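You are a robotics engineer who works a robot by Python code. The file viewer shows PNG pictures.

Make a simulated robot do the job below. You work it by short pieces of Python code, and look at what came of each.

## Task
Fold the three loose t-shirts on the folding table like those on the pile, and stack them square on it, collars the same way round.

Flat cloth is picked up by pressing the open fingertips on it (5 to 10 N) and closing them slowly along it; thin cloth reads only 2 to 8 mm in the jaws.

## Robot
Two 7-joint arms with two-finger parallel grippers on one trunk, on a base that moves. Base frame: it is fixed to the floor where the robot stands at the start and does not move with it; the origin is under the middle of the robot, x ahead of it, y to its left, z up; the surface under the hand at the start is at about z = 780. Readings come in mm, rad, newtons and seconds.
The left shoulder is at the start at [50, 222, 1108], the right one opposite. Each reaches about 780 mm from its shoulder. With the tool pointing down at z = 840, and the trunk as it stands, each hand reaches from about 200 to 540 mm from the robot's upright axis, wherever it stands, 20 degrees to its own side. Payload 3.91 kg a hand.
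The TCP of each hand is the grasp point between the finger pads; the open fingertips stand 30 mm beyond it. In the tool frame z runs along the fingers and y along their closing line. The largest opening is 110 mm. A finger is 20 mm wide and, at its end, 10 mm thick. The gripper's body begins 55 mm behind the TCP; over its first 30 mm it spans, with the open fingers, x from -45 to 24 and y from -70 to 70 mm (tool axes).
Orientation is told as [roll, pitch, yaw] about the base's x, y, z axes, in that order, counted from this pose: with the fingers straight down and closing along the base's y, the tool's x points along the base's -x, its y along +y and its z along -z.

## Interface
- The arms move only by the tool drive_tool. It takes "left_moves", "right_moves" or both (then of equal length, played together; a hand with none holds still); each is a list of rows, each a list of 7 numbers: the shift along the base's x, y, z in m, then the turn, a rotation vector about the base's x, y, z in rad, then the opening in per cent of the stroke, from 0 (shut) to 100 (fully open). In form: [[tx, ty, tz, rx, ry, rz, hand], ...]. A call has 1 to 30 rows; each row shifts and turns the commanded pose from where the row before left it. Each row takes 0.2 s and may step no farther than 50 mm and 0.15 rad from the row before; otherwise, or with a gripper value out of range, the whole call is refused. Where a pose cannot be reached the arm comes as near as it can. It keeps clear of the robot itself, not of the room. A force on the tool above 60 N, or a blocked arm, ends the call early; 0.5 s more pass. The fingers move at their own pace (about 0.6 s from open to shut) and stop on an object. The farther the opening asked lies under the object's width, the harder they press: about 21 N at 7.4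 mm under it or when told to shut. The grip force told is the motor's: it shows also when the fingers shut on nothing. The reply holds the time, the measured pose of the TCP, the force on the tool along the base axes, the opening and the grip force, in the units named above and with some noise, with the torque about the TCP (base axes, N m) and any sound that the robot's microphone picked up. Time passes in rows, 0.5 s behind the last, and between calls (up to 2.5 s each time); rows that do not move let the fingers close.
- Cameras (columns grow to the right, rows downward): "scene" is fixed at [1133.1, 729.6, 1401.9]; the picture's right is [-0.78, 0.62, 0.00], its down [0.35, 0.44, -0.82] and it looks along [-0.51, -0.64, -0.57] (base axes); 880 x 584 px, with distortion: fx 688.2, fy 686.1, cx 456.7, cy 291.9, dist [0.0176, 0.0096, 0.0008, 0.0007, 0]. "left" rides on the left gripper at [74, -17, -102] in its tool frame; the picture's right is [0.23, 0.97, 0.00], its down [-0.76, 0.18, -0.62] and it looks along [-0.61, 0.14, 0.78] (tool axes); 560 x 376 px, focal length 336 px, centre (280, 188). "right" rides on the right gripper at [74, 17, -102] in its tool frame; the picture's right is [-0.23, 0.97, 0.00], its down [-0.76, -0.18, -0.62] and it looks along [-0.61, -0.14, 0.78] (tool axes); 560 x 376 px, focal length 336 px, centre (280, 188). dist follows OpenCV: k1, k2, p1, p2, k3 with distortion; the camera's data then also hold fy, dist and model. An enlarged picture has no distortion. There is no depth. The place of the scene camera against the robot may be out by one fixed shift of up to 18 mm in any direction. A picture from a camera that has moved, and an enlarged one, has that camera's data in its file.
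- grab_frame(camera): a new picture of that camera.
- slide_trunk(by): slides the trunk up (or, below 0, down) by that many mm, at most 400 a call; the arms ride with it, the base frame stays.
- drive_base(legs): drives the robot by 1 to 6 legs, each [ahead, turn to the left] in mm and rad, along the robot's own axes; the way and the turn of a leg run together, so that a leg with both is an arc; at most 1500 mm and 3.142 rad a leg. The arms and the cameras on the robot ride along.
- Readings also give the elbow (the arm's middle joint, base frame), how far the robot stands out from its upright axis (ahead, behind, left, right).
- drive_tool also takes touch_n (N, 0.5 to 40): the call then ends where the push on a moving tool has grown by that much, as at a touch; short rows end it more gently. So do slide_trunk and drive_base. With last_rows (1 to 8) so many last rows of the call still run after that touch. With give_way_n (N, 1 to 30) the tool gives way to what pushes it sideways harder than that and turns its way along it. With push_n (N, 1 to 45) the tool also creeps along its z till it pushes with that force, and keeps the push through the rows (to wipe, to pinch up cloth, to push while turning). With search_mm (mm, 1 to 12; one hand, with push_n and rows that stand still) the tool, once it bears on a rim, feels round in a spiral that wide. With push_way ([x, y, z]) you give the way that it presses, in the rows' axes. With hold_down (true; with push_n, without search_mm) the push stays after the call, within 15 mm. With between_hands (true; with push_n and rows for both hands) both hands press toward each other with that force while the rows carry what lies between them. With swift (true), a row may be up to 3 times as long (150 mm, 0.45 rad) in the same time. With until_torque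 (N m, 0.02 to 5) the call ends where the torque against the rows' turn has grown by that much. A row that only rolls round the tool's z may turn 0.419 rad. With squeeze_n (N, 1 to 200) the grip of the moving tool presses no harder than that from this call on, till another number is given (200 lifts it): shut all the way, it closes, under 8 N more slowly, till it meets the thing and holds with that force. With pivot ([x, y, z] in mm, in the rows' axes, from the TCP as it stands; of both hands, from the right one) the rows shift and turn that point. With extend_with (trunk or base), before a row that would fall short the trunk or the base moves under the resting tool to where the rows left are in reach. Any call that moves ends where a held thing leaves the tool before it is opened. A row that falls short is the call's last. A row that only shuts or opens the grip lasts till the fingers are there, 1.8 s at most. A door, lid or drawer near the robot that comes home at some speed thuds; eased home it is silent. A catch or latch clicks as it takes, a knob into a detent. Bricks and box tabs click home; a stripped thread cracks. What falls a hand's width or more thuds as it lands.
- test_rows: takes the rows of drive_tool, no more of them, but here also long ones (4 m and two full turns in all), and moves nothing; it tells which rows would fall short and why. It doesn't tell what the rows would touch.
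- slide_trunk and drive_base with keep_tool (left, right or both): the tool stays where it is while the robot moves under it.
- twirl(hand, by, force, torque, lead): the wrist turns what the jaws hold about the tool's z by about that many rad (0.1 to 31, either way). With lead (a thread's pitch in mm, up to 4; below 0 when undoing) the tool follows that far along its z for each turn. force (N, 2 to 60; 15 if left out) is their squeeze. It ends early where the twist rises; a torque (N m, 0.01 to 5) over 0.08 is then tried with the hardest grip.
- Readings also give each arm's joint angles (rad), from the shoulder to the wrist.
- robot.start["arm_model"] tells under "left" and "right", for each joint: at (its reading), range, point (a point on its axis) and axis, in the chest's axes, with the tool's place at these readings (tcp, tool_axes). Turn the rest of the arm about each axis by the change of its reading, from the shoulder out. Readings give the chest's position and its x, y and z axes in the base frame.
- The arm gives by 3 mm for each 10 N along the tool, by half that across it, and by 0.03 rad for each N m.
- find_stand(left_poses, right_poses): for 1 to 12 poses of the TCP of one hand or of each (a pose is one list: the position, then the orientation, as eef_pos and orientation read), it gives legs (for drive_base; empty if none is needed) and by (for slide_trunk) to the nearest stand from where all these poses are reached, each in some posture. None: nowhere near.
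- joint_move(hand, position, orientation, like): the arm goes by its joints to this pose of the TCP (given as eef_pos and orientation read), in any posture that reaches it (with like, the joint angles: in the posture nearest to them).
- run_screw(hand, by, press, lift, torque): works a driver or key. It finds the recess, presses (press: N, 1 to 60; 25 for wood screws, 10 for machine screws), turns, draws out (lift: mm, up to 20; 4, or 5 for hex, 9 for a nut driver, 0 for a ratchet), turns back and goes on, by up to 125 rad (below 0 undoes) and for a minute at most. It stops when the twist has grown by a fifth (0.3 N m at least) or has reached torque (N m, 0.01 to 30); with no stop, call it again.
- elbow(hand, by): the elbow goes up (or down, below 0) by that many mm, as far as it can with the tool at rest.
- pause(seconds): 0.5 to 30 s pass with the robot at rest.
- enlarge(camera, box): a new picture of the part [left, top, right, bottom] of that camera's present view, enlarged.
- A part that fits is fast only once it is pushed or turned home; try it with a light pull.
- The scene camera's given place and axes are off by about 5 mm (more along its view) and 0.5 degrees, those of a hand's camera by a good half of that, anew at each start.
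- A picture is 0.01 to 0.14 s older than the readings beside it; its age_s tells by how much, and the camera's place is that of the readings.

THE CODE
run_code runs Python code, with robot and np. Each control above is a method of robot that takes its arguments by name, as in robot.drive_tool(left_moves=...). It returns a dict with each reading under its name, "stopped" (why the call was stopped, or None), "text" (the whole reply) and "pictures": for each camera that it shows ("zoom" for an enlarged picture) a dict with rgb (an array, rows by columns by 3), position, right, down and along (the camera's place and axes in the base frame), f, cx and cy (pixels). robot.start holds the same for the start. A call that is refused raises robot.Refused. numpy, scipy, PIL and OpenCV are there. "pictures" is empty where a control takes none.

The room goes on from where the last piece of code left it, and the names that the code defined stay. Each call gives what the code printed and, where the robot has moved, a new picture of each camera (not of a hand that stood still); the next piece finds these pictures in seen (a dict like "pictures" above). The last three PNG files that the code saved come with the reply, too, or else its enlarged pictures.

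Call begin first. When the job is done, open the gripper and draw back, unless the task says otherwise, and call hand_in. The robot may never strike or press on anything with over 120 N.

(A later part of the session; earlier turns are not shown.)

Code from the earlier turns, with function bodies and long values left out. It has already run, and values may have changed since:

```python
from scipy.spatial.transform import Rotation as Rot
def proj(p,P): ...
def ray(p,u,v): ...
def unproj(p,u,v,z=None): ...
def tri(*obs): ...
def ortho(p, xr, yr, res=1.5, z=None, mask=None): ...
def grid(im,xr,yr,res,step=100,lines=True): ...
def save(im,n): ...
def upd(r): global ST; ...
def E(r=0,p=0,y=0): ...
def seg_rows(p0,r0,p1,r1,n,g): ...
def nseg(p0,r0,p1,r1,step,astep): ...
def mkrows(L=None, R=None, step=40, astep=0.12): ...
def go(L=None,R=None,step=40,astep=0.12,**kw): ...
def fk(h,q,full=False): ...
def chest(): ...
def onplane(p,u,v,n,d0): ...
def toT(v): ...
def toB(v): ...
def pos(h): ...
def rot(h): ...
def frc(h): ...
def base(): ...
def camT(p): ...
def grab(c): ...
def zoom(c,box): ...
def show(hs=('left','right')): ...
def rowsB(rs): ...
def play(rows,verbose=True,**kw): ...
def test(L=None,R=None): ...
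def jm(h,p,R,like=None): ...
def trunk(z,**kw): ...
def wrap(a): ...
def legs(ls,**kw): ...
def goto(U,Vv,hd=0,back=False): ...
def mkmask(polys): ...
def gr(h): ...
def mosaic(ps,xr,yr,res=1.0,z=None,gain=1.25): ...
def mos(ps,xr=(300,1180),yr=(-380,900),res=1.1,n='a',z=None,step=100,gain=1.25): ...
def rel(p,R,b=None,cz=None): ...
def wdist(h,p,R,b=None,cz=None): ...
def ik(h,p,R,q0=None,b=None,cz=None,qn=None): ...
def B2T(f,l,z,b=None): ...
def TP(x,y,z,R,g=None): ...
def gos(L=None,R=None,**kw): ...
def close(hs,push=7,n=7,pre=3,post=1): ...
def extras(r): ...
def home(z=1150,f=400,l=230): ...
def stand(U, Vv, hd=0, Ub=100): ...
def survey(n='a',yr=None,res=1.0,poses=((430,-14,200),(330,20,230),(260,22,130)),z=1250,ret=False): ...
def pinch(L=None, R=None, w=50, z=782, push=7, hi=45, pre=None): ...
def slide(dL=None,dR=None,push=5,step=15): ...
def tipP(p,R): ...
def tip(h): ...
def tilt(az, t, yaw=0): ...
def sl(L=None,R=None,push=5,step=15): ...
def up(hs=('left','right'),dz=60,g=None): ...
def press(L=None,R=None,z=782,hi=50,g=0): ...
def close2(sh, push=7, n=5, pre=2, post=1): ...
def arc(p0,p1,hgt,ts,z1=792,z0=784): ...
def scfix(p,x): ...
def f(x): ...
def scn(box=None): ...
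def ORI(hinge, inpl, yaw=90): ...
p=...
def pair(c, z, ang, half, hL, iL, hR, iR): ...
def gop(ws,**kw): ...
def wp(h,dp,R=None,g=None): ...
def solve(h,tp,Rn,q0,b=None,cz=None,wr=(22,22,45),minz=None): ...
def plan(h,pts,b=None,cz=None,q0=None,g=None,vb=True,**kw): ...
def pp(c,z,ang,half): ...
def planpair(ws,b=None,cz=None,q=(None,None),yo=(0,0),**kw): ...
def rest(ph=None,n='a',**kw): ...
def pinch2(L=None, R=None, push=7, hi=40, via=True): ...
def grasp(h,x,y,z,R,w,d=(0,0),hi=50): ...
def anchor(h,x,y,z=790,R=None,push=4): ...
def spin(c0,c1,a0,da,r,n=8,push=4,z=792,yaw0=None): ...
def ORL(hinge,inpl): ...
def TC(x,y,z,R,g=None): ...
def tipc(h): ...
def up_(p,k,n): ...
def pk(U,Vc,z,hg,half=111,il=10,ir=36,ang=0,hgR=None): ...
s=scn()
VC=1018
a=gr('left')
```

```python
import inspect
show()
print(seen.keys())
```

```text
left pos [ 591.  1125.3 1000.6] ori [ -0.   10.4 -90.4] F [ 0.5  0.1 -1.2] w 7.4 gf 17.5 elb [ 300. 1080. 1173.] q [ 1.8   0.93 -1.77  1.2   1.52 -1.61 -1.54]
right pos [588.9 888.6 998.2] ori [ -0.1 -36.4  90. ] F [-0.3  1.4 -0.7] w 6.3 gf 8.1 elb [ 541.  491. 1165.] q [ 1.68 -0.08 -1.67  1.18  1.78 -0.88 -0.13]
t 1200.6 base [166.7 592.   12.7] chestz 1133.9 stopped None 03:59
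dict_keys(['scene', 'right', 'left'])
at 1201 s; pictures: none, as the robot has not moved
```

```python
trunk(1045,keep_tool='both'); show()
gop([pk(650,1018,910,5,112)],step=12); show()
```

```text
left pos [ 590.2 1124.7 1003.2] ori [  0.1  10.1 -90.1] F [ 0.2  0.4 -0.4] w 7.4 gf 17.0 elb [ 306. 1071. 1125.] q [ 1.98  0.85 -1.78  1.07  1.58 -1.78 -1.63]
right pos [589.5 888.9 997.9] ori [ -0.1 -36.3  90.1] F [-0.  -0.2  0.1] w 6.3 gf 6.8 elb [ 532.  495. 1124.] q [ 1.83 -0.1  -1.58  1.1   1.92 -1.03 -0.16]
t 1203.5 base [166.7 592.   12.7] chestz 1045.7 stopped None 04:00
left pos [ 647.3 1126.   939. ] ori [  5.1  10.1 -89.3] F [ 0.  -0.8 -0.3] w 7.4 gf 16.9 elb [ 348. 1051. 1094.] q [ 1.8   0.74 -1.75  0.9   1.55 -1.56 -1.65]
right pos [647.9 888.5 934.8] ori [ -6.  -35.5  93.5] F [ 0.2 -0.7 -0.2] w 6.3 gf 7.5 elb [ 535.  505. 1079.] q [ 1.69 -0.14 -1.62  0.92  1.83 -0.98 -0.36]
t 1205.7 base [166.7 592.   12.7] chestz 1045.7 stopped None 04:00
at 1206 s; pictures: scene, right, left
```

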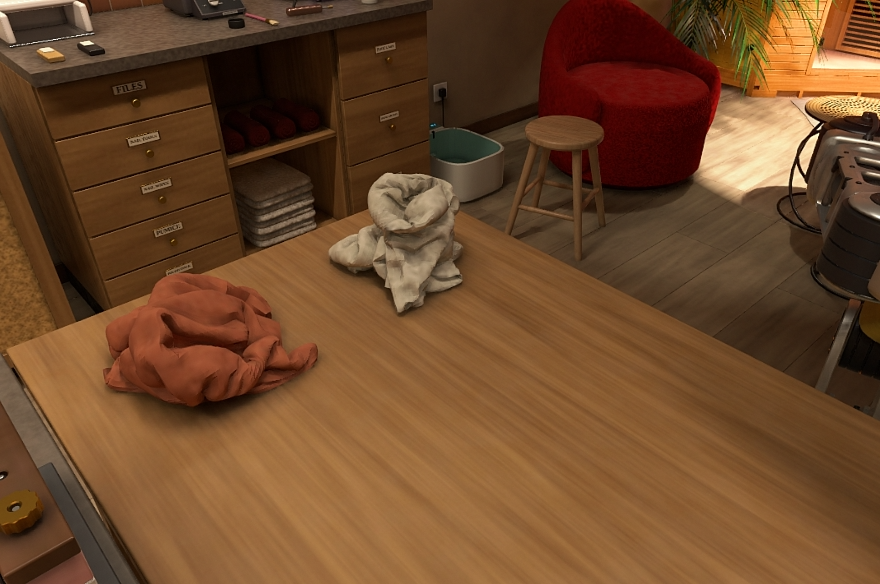

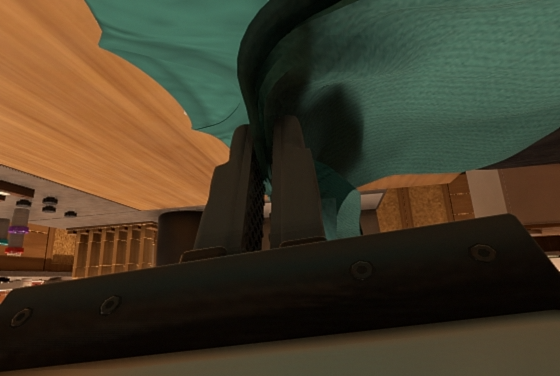

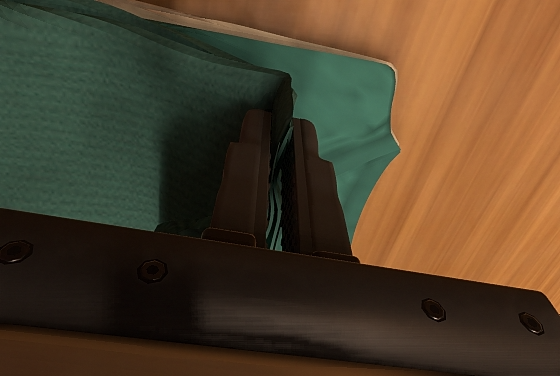

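```python
gop([pk(690,1018,862,8,112,il=15,ir=40)],step=12); show(); print(tipc('left'),tipc('right'))
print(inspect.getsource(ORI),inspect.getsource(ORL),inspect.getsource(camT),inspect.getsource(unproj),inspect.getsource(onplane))
```

```text
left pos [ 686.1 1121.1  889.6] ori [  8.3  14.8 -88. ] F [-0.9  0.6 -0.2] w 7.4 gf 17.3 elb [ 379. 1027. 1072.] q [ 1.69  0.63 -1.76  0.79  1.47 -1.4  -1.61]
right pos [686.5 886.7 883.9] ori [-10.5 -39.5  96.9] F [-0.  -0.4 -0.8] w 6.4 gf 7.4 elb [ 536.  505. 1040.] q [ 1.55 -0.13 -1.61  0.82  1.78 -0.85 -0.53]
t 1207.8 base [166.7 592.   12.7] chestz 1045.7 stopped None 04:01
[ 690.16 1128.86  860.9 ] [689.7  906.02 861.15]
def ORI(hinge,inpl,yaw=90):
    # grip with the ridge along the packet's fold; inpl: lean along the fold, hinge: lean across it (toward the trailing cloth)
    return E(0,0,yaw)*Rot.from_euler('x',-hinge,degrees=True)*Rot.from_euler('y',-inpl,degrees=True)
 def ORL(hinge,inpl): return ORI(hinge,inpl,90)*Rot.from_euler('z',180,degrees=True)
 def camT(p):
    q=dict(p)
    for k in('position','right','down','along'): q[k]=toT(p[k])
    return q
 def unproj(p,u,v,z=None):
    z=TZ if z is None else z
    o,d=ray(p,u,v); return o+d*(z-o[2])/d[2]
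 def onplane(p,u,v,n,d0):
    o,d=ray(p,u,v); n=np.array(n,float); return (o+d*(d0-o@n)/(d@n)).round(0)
at 1208 s; pictures: scene, right, left
```

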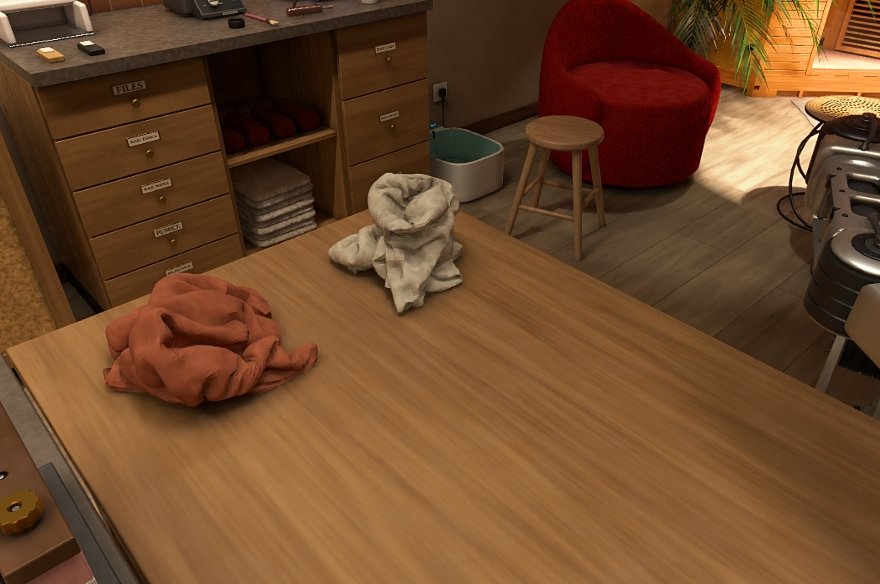

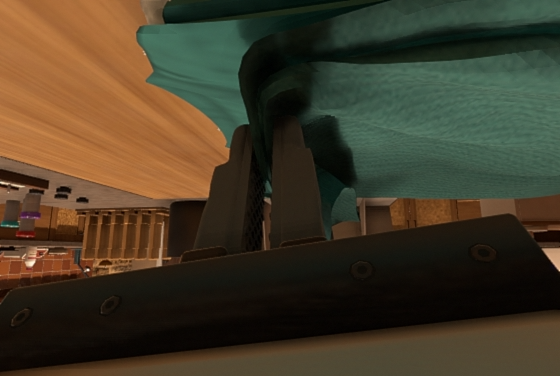

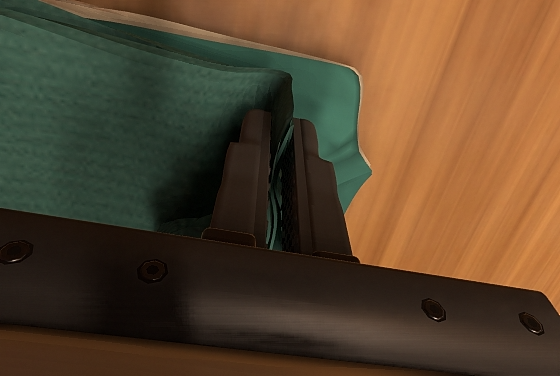

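```python
gop([pk(712,1018,846,8,113,il=15,ir=40)],step=10); show(); print(tipc('left'),tipc('right'))
pl=gr('left'); pr=gr('right')
mos([pl],xr=(350,850),yr=(800,1250),res=0.6,n='a',z=825,step=50)
mos([pr],xr=(350,850),yr=(800,1250),res=0.6,n='b',z=825,step=50)
```

```text
left pos [ 706.8 1122.6  874.5] ori [  8.3  14.8 -88. ] F [-1.5 -0.4  1.1] w 7.4 gf 18.2 elb [ 404.  997. 1059.] q [ 1.63  0.49 -1.74  0.52  1.48 -1.37 -1.73]
right pos [708.7 887.  869.7] ori [-10.5 -39.5  96.9] F [-0.1  0.9  1. ] w 6.5 gf 8.1 elb [ 527.  526. 1027.] q [ 1.5  -0.2  -1.56  0.62  1.82 -0.88 -0.7 ]
t 1209.6 base [166.6 591.9  12.7] chestz 1045.7 stopped None 04:02
[ 710.79 1130.29  845.79] [711.88 906.26 846.95]
at 1210 s; pictures: scene, right, left, a.png, b.png
```

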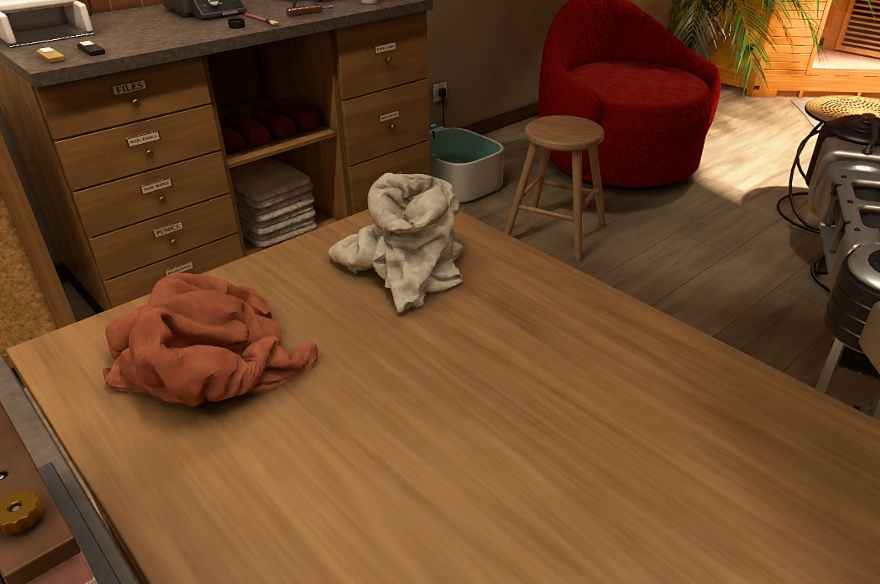

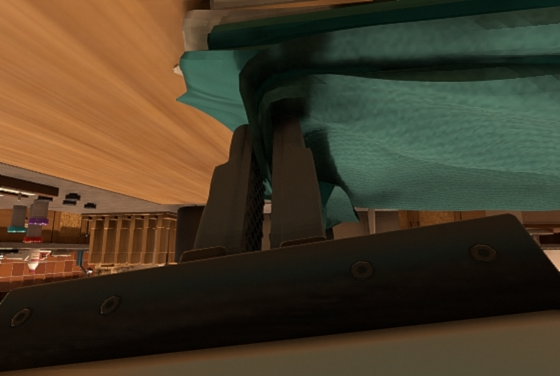

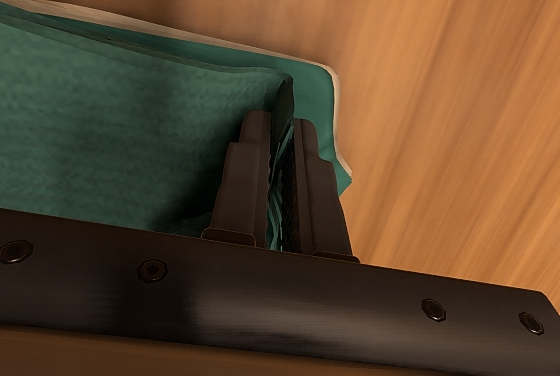

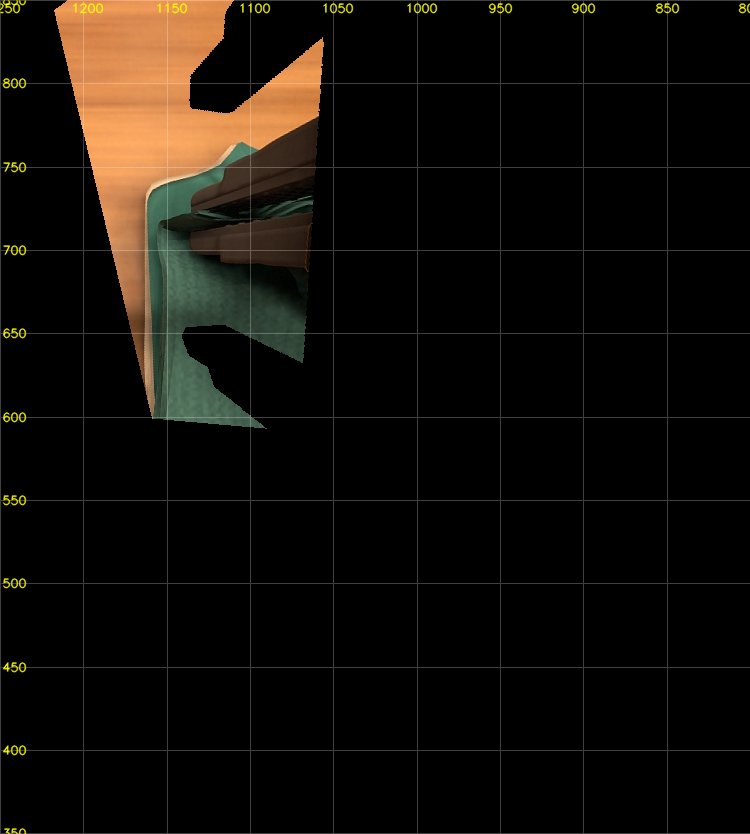

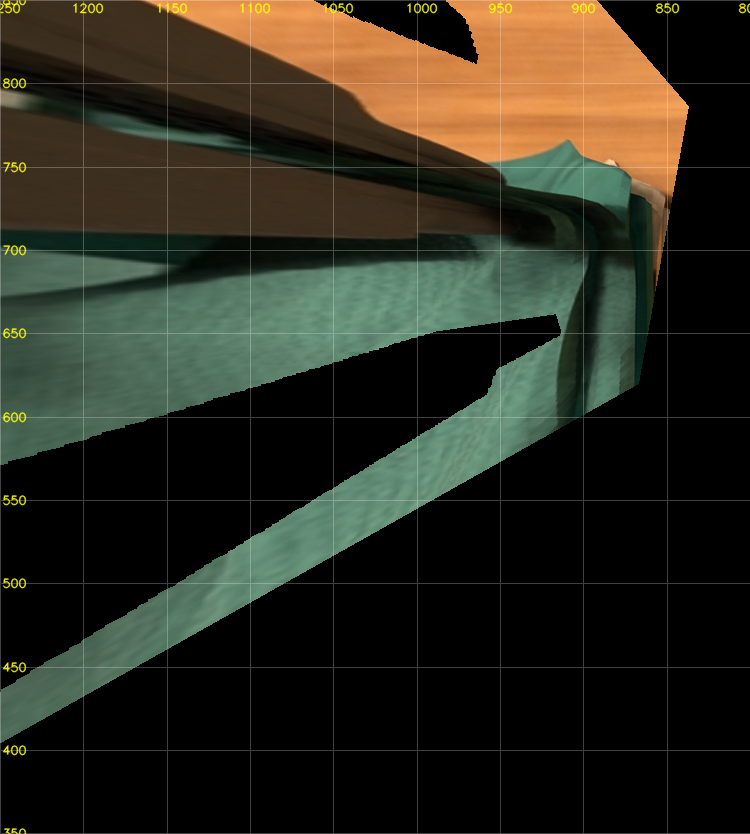

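```python
def pkg(U,Vc,z,hg,half,g,**kw):
    a,b=pk(U,Vc,z,hg,half,**kw); return (a[0],a[1],g),(b[0],b[1],g)
kw=dict(il=15,ir=40)
gop([pkg(714,1018,843,14,113,0,**kw),pkg(722,1018,845,18,113,22,**kw),pkg(745,1018,853,28,113,40,**kw),pkg(785,1018,860,36,113,45,**kw),pkg(790,1018,900,36,113,45,**kw)],step=9); show()
```

```text
left pos [ 774.9 1122.8  922. ] ori [ 36.9  11.8 -80.6] F [-1.  -0.1 -0.1] w 49.8 gf 0.0 elb [ 384. 1023. 1065.] q [ 1.66  0.6  -1.71  0.71  1.45 -0.94 -1.52]
right pos [775.9 884.3 917.7] ori [-43.4 -31.6 116. ] F [ 0.4 -0.1 -0.7] w 49.4 gf 0.0 elb [ 528.  526. 1052.] q [ 1.6  -0.2  -1.72  0.62  1.61 -0.61 -0.71]
t 1213.2 base [166.6 591.9  12.7] chestz 1047.1 stopped None 04:03
at 1213 s; pictures: scene, right, left
```

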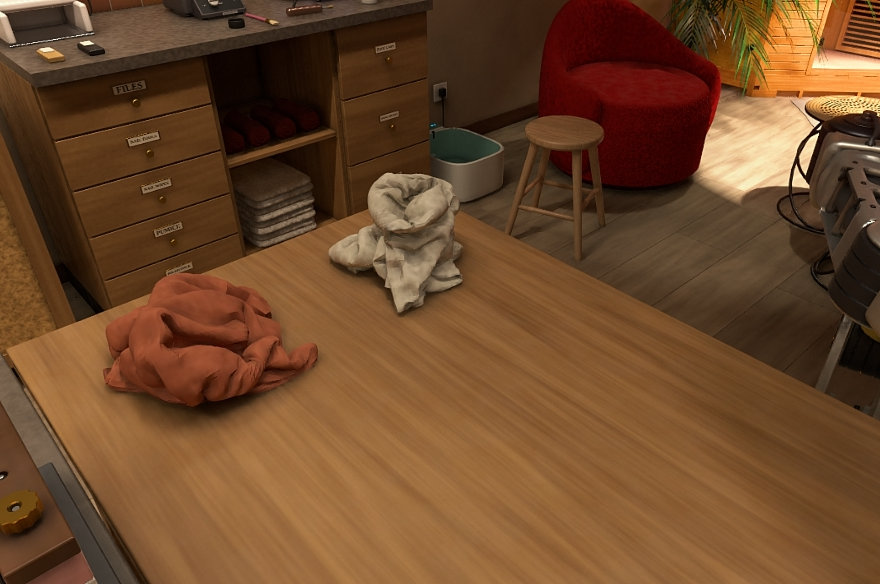

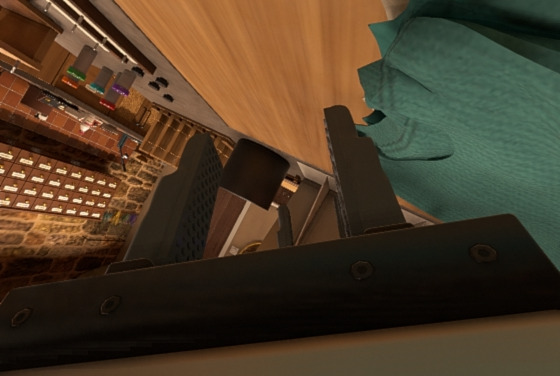

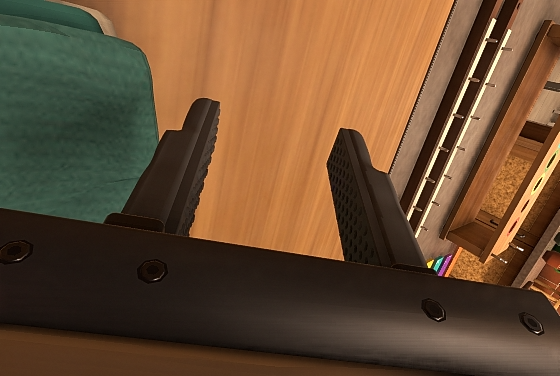

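```python
go(L=[(pos('left')+[-60,0,80],None,None)],R=[(pos('right')+[-60,0,80],None,None)])
trunk(1200)
def pileview(n='a',z=830,zz=1130):
    ps=[]
    gos(L=[(np.array([520,1040,zz]),E(0,-14,0),100)],R=[(np.array([500,640,zz]),E(0,0,20),100)],step=50,astep=0.15); ps.append(gr('left'))
    return ps
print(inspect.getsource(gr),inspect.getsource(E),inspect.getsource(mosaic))
ps=pileview(); show()
mos(ps,xr=(350,850),yr=(800,1250),res=0.6,n='a',z=830,step=50)
```

```text
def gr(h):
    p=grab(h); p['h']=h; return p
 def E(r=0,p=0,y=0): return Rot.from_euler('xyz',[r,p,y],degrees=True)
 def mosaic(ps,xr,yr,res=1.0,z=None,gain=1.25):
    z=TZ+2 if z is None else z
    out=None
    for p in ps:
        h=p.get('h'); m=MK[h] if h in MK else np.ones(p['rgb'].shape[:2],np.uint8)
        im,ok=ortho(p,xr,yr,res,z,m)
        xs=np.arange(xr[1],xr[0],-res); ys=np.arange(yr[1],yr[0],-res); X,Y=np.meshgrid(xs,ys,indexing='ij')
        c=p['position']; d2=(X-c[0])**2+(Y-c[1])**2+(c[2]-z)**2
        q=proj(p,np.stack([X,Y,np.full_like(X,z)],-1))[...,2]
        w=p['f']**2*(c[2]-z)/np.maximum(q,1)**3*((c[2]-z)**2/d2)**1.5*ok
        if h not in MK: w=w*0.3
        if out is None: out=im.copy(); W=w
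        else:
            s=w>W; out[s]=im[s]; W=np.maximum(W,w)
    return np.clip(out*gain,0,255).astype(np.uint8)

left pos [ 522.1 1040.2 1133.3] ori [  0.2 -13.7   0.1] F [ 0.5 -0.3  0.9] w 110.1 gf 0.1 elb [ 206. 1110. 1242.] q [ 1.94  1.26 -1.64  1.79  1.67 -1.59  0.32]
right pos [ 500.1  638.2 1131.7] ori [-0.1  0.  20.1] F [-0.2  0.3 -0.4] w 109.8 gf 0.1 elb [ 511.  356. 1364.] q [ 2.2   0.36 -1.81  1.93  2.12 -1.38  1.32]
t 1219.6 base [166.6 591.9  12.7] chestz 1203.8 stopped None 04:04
at 1220 s; pictures: scene, right, left, a.png
```

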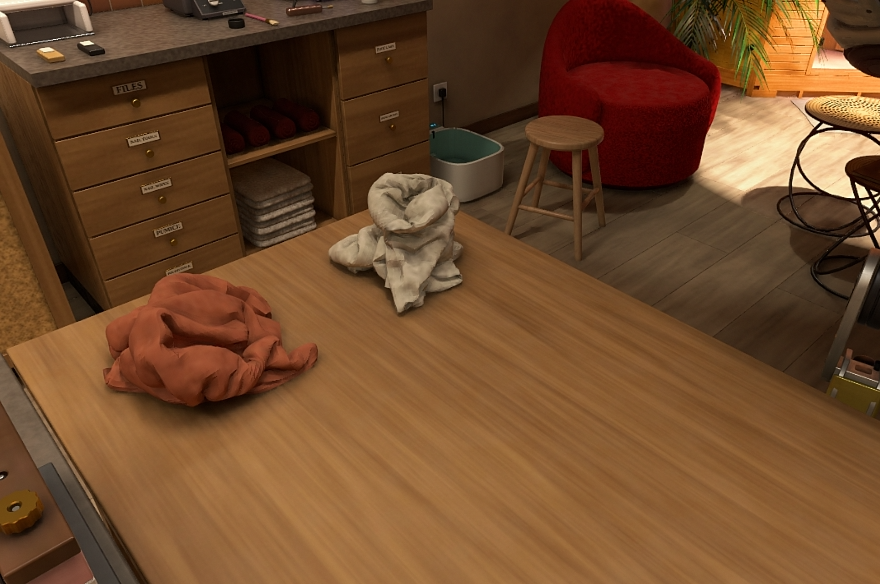

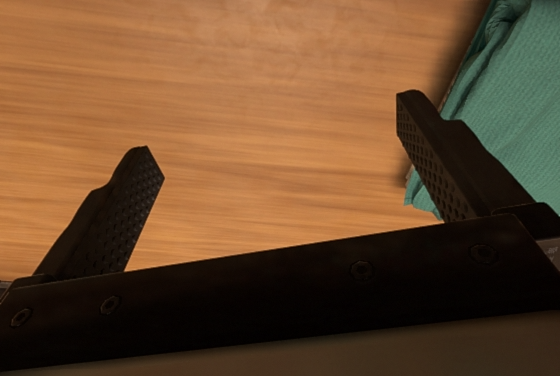

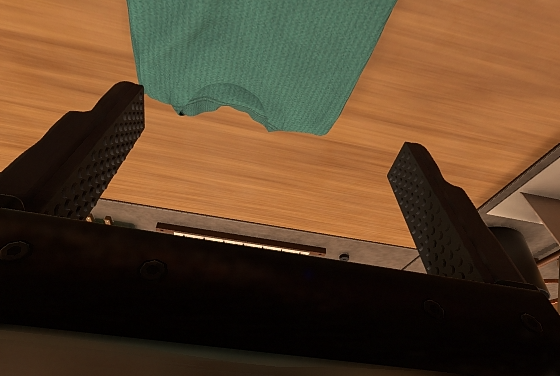

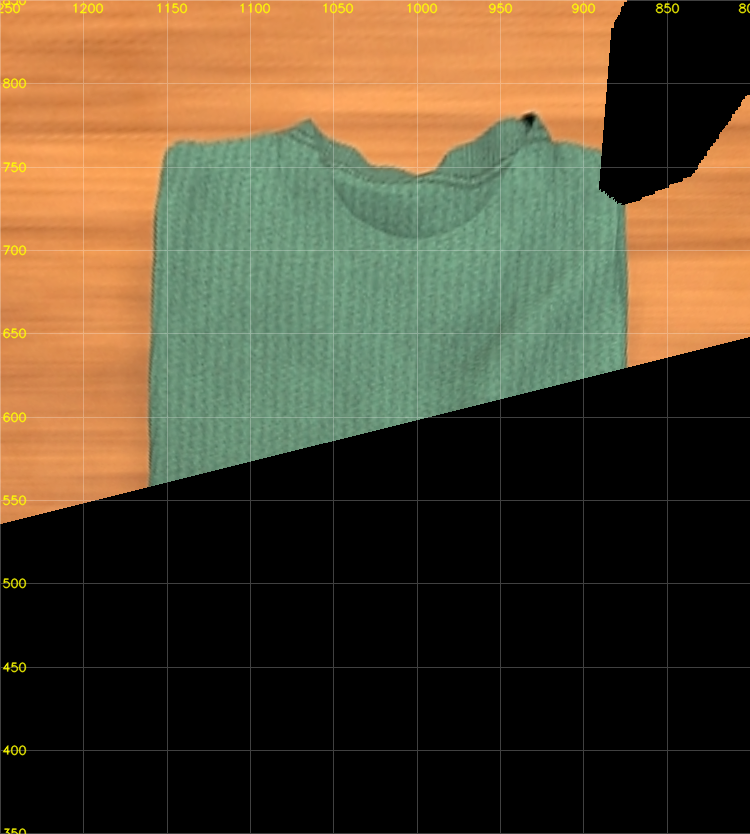

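```python
gos(L=[(np.array([420,1020,1130]),E(0,22,0),100)],step=50,astep=0.15); ps.append(gr('left'))
gos(R=[(np.array([560,700,980]),E(0,0,80),100)],step=50,astep=0.15)
mos(ps,xr=(330,850),yr=(800,1250),res=0.6,n='a',z=835,step=50)
```

```text
at 1223 s; pictures: scene, right, left, a.png
```

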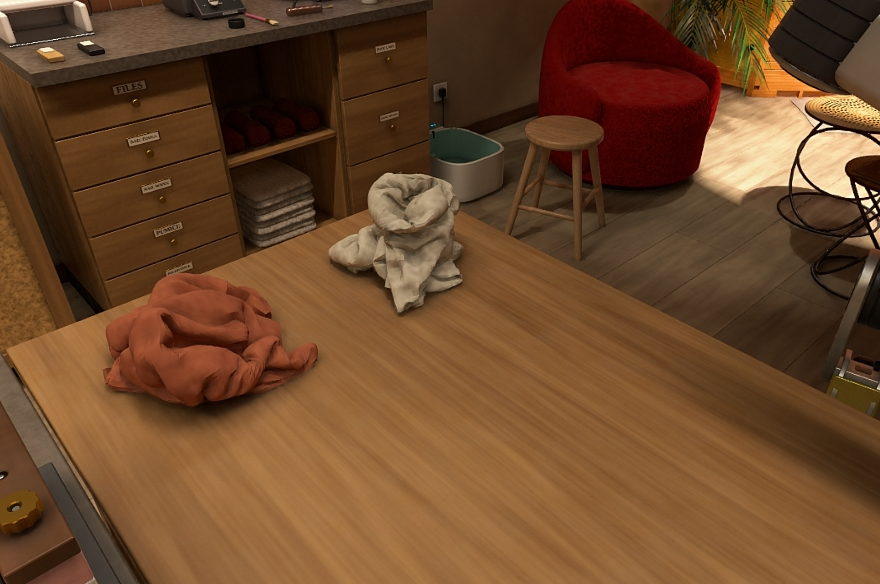

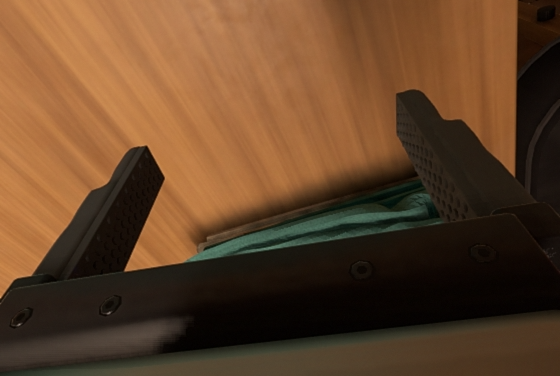

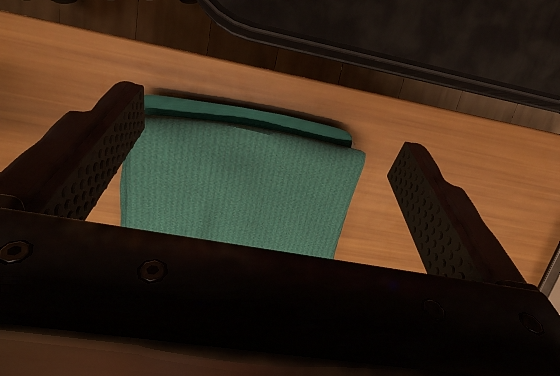

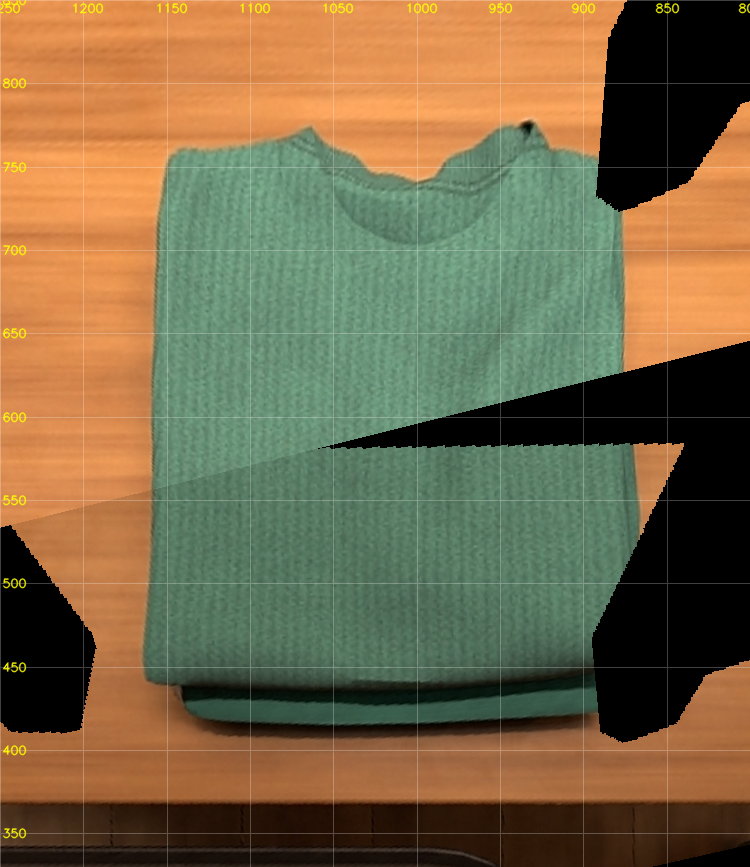

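```python
gos(R=[(np.array([580,790,930]),E(0,0,80)*Rot.from_euler('y',25,degrees=True),100)],step=50,astep=0.15)
gos(L=[(np.array([620,1010,980]),E(0,-5,0),100)],step=50,astep=0.15)
p=gr('left'); mos([p],xr=(650,820),yr=(900,1110),res=0.25,n='a',z=835,step=50)
```

```text
NOT MOVED right hand would fall short: row 1 (row 1: joint 2 at its end (1 is at the shoulder); short by 18.0 mm and 0.07 rad; no clear posture reaches the last pose from here; it does with the base 100.0 mm ahead and 0.0 to the left; it does with the tool turned by [0.524, -0.052, 0.0] rad about the base axes; with extend_with the robot looks for a place from which the rows are in reach)
Traceback (most recent call last):
  File "code116", line 1, in <module>
    gos(R=[(np.array([580,790,930]),E(0,0,80)*Rot.from_euler('y',25,degrees=True),100)],step=50,astep=0.15)
    ~~~^^^^^^^^^^^^^^^^^^^^^^^^^^^^^^^^^^^^^^^^^^^^^^^^^^^^^^^^^^^^^^^^^^^^^^^^^^^^^^^^^^^^^^^^^^^^^^^^^^^^
  File "code26", line 8, in gos
    print('NOT MOVED',r['text']); raise RuntimeError('reach')
                                  ^^^^^^^^^^^^^^^^^^^^^^^^^^^
RuntimeError: reach
at 1223 s; pictures: scene
```

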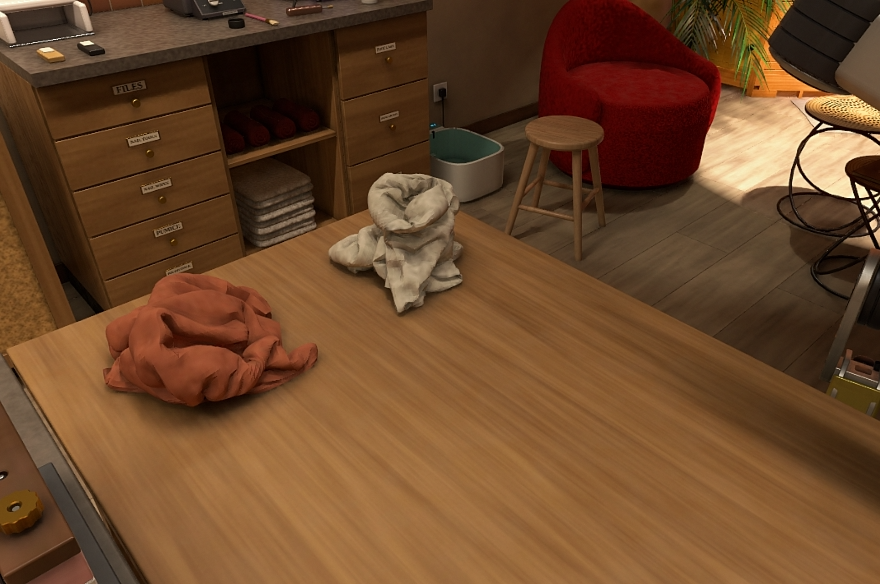

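```python
gos(R=[(np.array([570,800,940]),E(0,0,80),100)],step=50,astep=0.15)
gos(L=[(np.array([640,1030,980]),E(0,-5,0),100)],step=50,astep=0.15)
p=gr('left'); mos([p],xr=(650,820),yr=(900,1110),res=0.25,n='a',z=835,step=50)
```

```text
at 1226 s; pictures: scene, right, left, a.png
```

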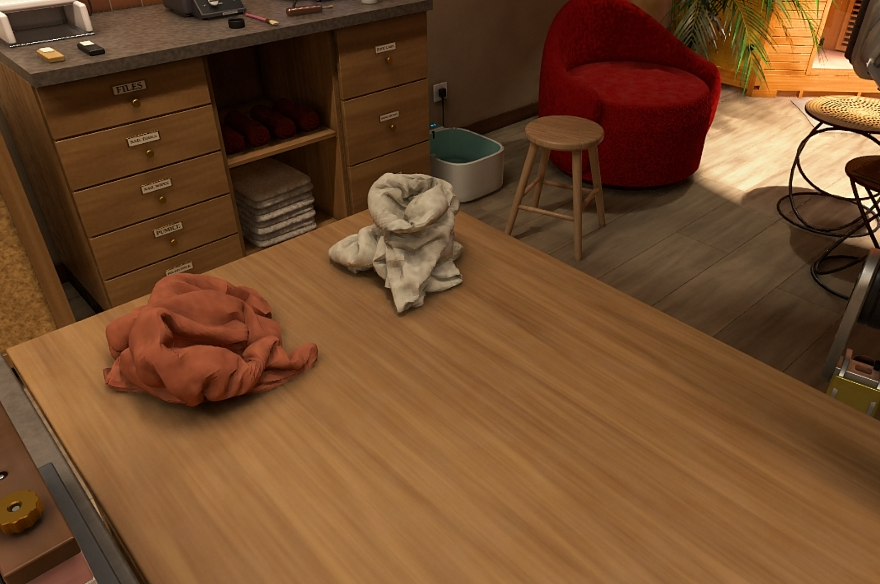

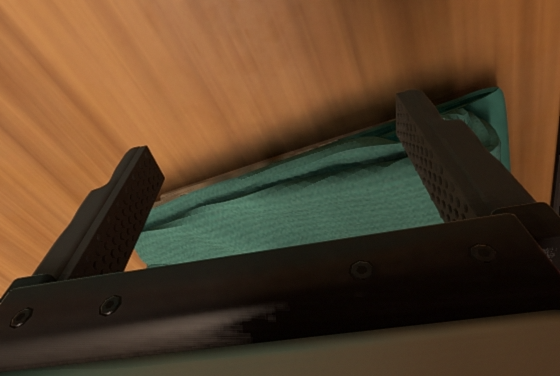

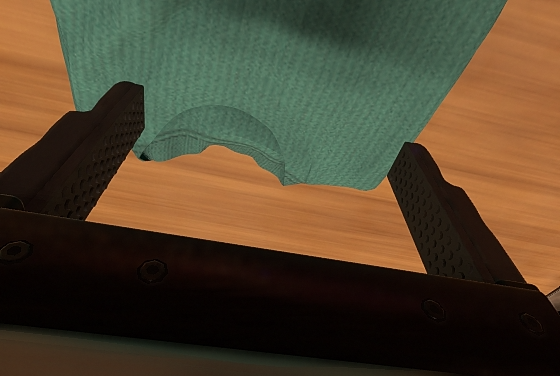

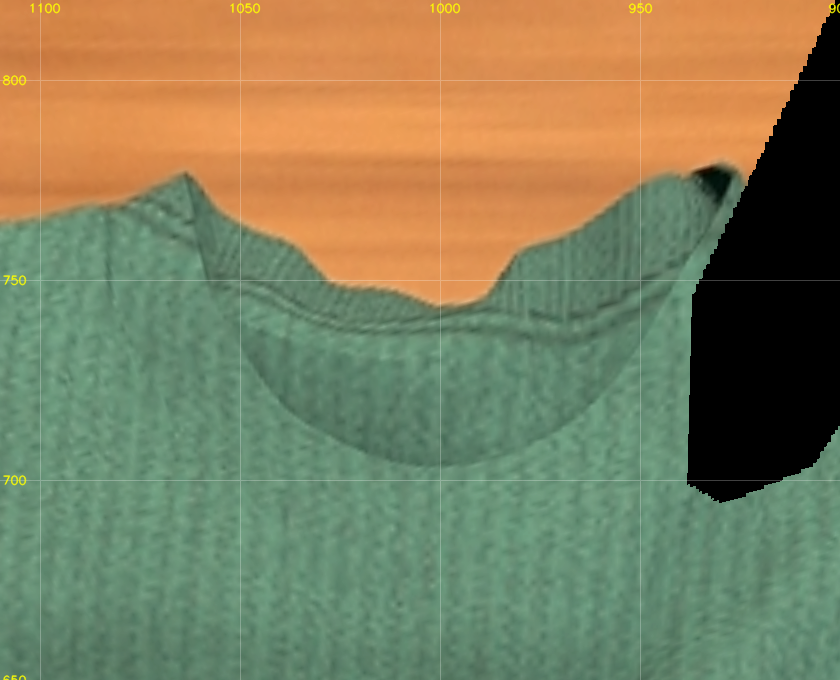

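```python
up(dz=120); home(1150); trunk(1240)
stand(130,-100,0); show()
ps=survey(yr=(-420,300),res=0.9,poses=((430,-14,130),(380,10,140),(300,22,130)))
```

```text
base [ 132.  -100.6   -0.5]
left pos [ 536.2  131.5 1186.9] ori [-0.1  0.3 -0.7] F [ 0.7 -0.3 -1.1] w 110.1 gf 0.0 elb [ 348.  350. 1356.] q [ 2.23  0.9  -1.93  1.88  2.   -1.62  0.9 ]
right pos [ 532.  -326.8 1185.5] ori [ 0.2  0.2 -0.1] F [ 0.2  0.1 -0.5] w 109.8 gf 0.0 elb [ 339. -541. 1356.] q [ 2.23  0.91 -1.93  1.88  2.   -1.62  0.91]
t 1245.1 base [ 132.  -100.6   -0.5] chestz 1238.3 stopped None 04:05
at 1248 s; pictures: scene, right, left, a.png
```

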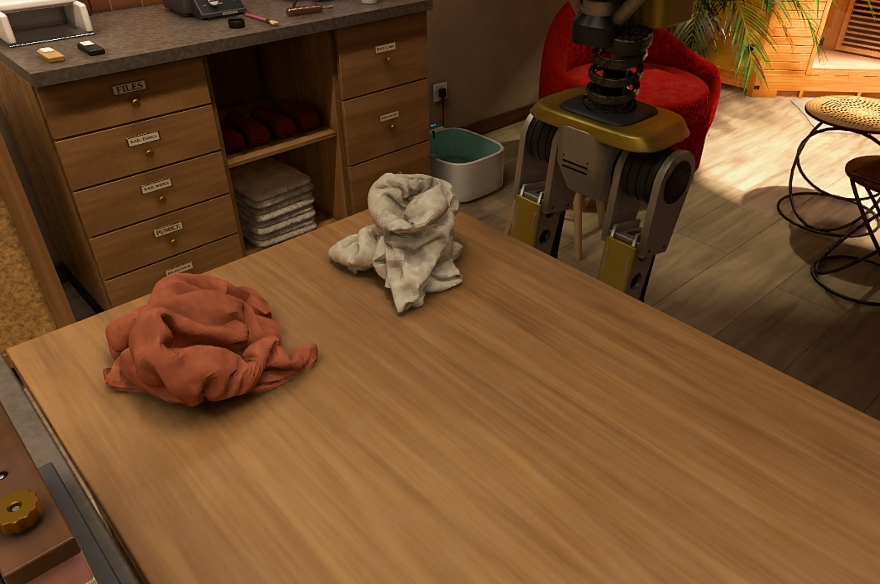

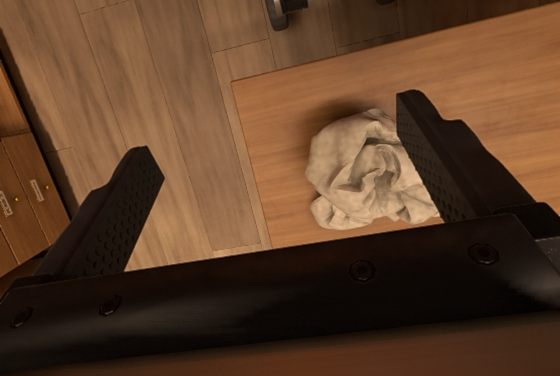

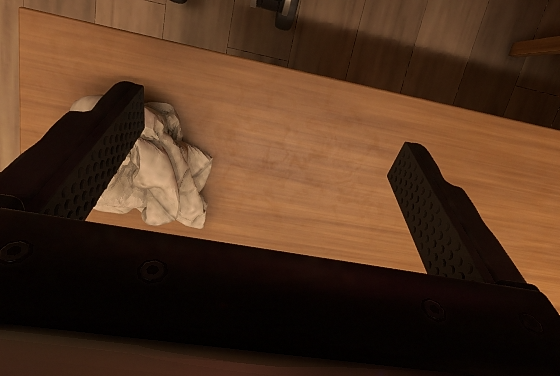

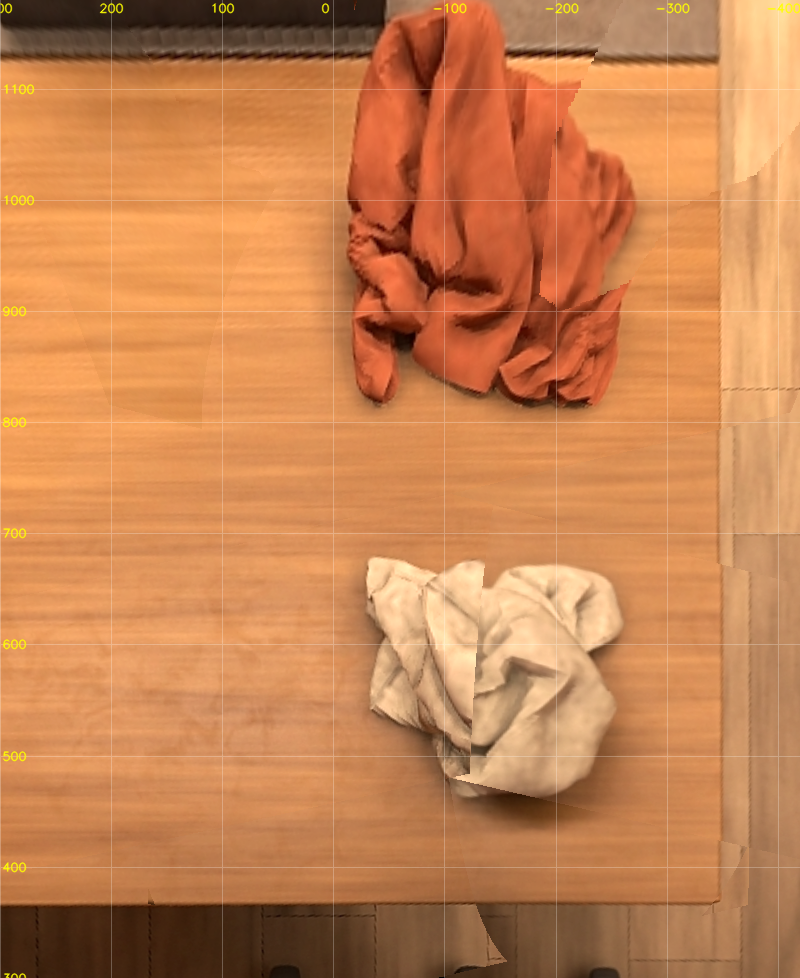

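```python
z1=scn([310,160,490,325]); save(z1['rgb'],'a')
go(L=[(np.array([500,-60,1080]),E(0,8,-20),100)],R=[(np.array([480,-400,1150]),E(0,0,0),100)],step=50)
z2=zoom('left',[120,0,420,230]); save(z2['rgb'],'b')
```

```text
at 1250 s; pictures: scene, right, left, a.png, b.png
```

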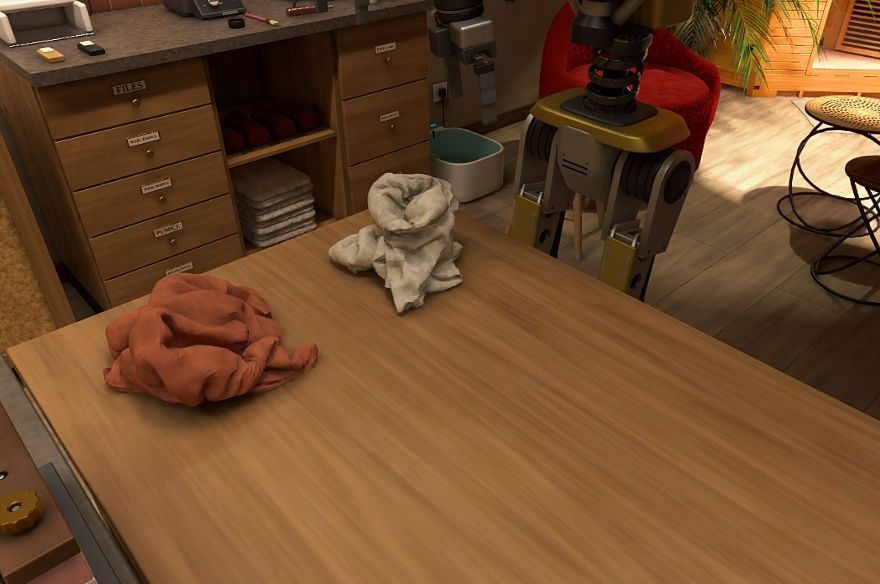

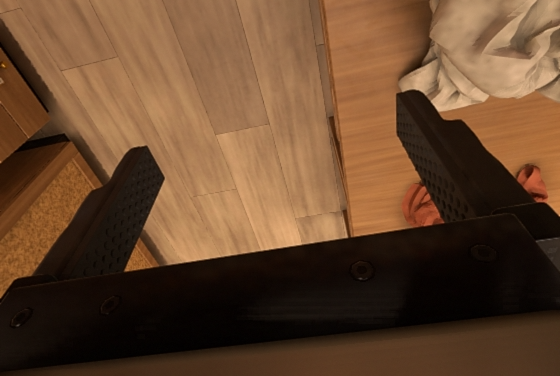

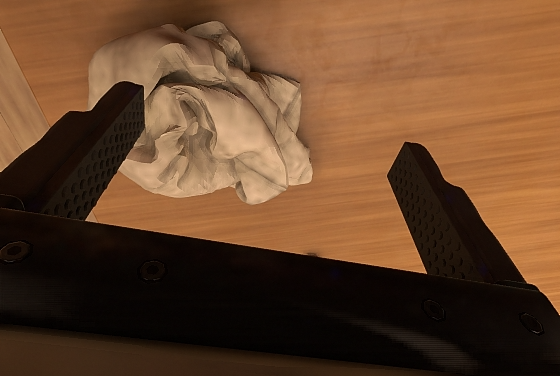

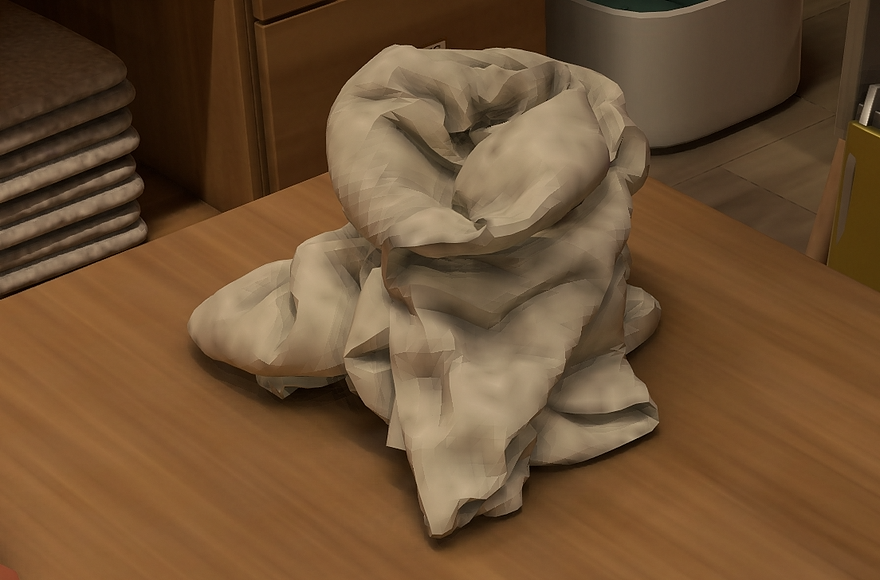

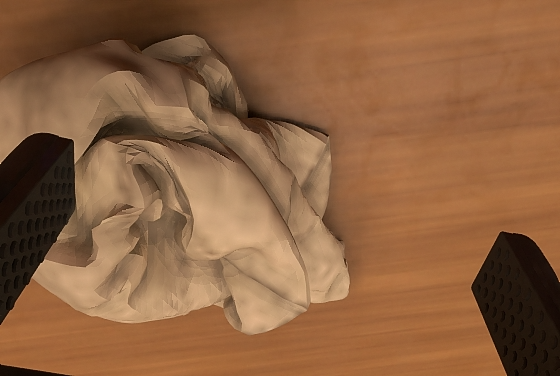

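```python
for uv in ((435,535),(520,510),(655,430),(395,445),(280,395)): print(uv,unproj(z1,*uv,785).round(0))
for uv in ((348,298),(345,240),(330,137),(310,300),(250,333)): print(uv,unproj(z2,*uv,785).round(0))
z3=scn([385,270,445,320]); save(z3['rgb'],'a')
go(L=[(np.array([600,20,930]),E(0,0,-70),100)],step=50)
```

```text
(435, 535) [669. -39. 785.]
(520, 510) [630. -28. 785.]
(655, 430) [544. -34. 785.]
(395, 445) [ 639. -105.  785.]
(280, 395) [ 653. -175.  785.]
(348, 298) [683. -28. 785.]
(345, 240) [629. -26. 785.]
(330, 137) [545. -30. 785.]
(310, 300) [680. -60. 785.]
(250, 333) [ 706. -117.  785.]
at 1252 s; pictures: scene, left, a.png
```

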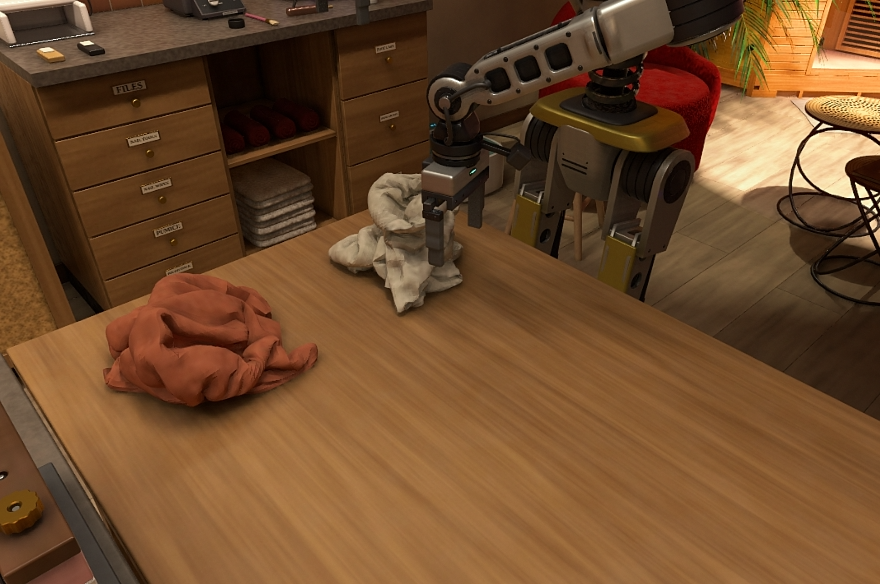

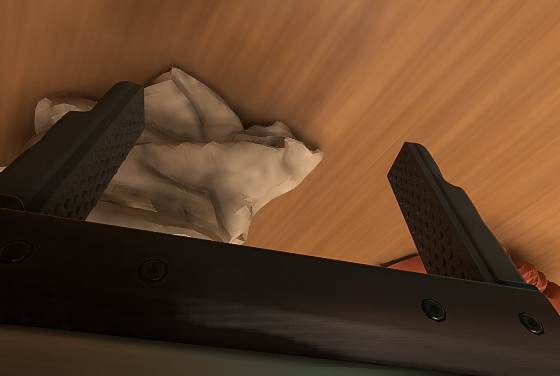

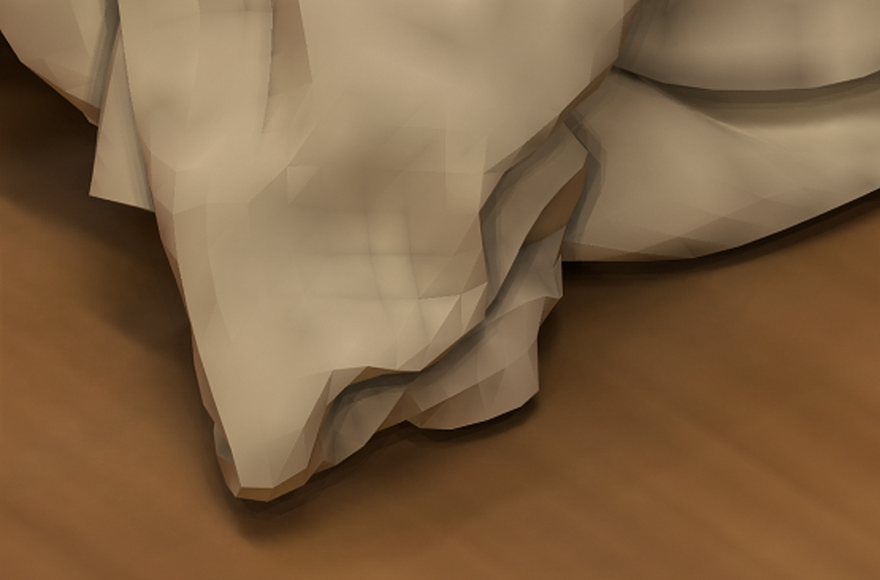

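```python
trunk(1150)
grasp('left',646,-48,783,E(0,0,-100),75,hi=70)
gos(L=[TP(630,0,1000,E(0,0,-80),0)],step=40)
trunk(1240)
gos(L=[TP(590,120,1250,E(0,0,-50),0),TP(580,150,1480,tilt(0,25,-30),0)],step=45); show()
```

```text
left tip [643.7 -46.4 784.3] w 7.0 gf 14.6 F [-1.2 -0.3  2.9]
left pos [ 567.6  148.6 1512.5] ori [ 12.9 -21.5 -32.6] F [ 0.5  0.2 -2. ] w 7.1 gf 13.1 elb [ 323.  257. 1470.] q [ 2.62  0.51 -1.73  0.95  1.93 -1.99 -0.04]
right pos [ 480.9 -399.7 1149.4] ori [-0.2  0.1  0.2] F [ 0.5 -0.4  0.8] w 109.8 gf 0.0 elb [ 271. -595. 1298.] q [ 2.2   1.26 -1.92  2.1   1.86 -1.7   0.81]
t 1264.8 base [ 132.3 -100.6   -0.5] chestz 1238.8 stopped None 04:09
at 1265 s; pictures: scene, left
```

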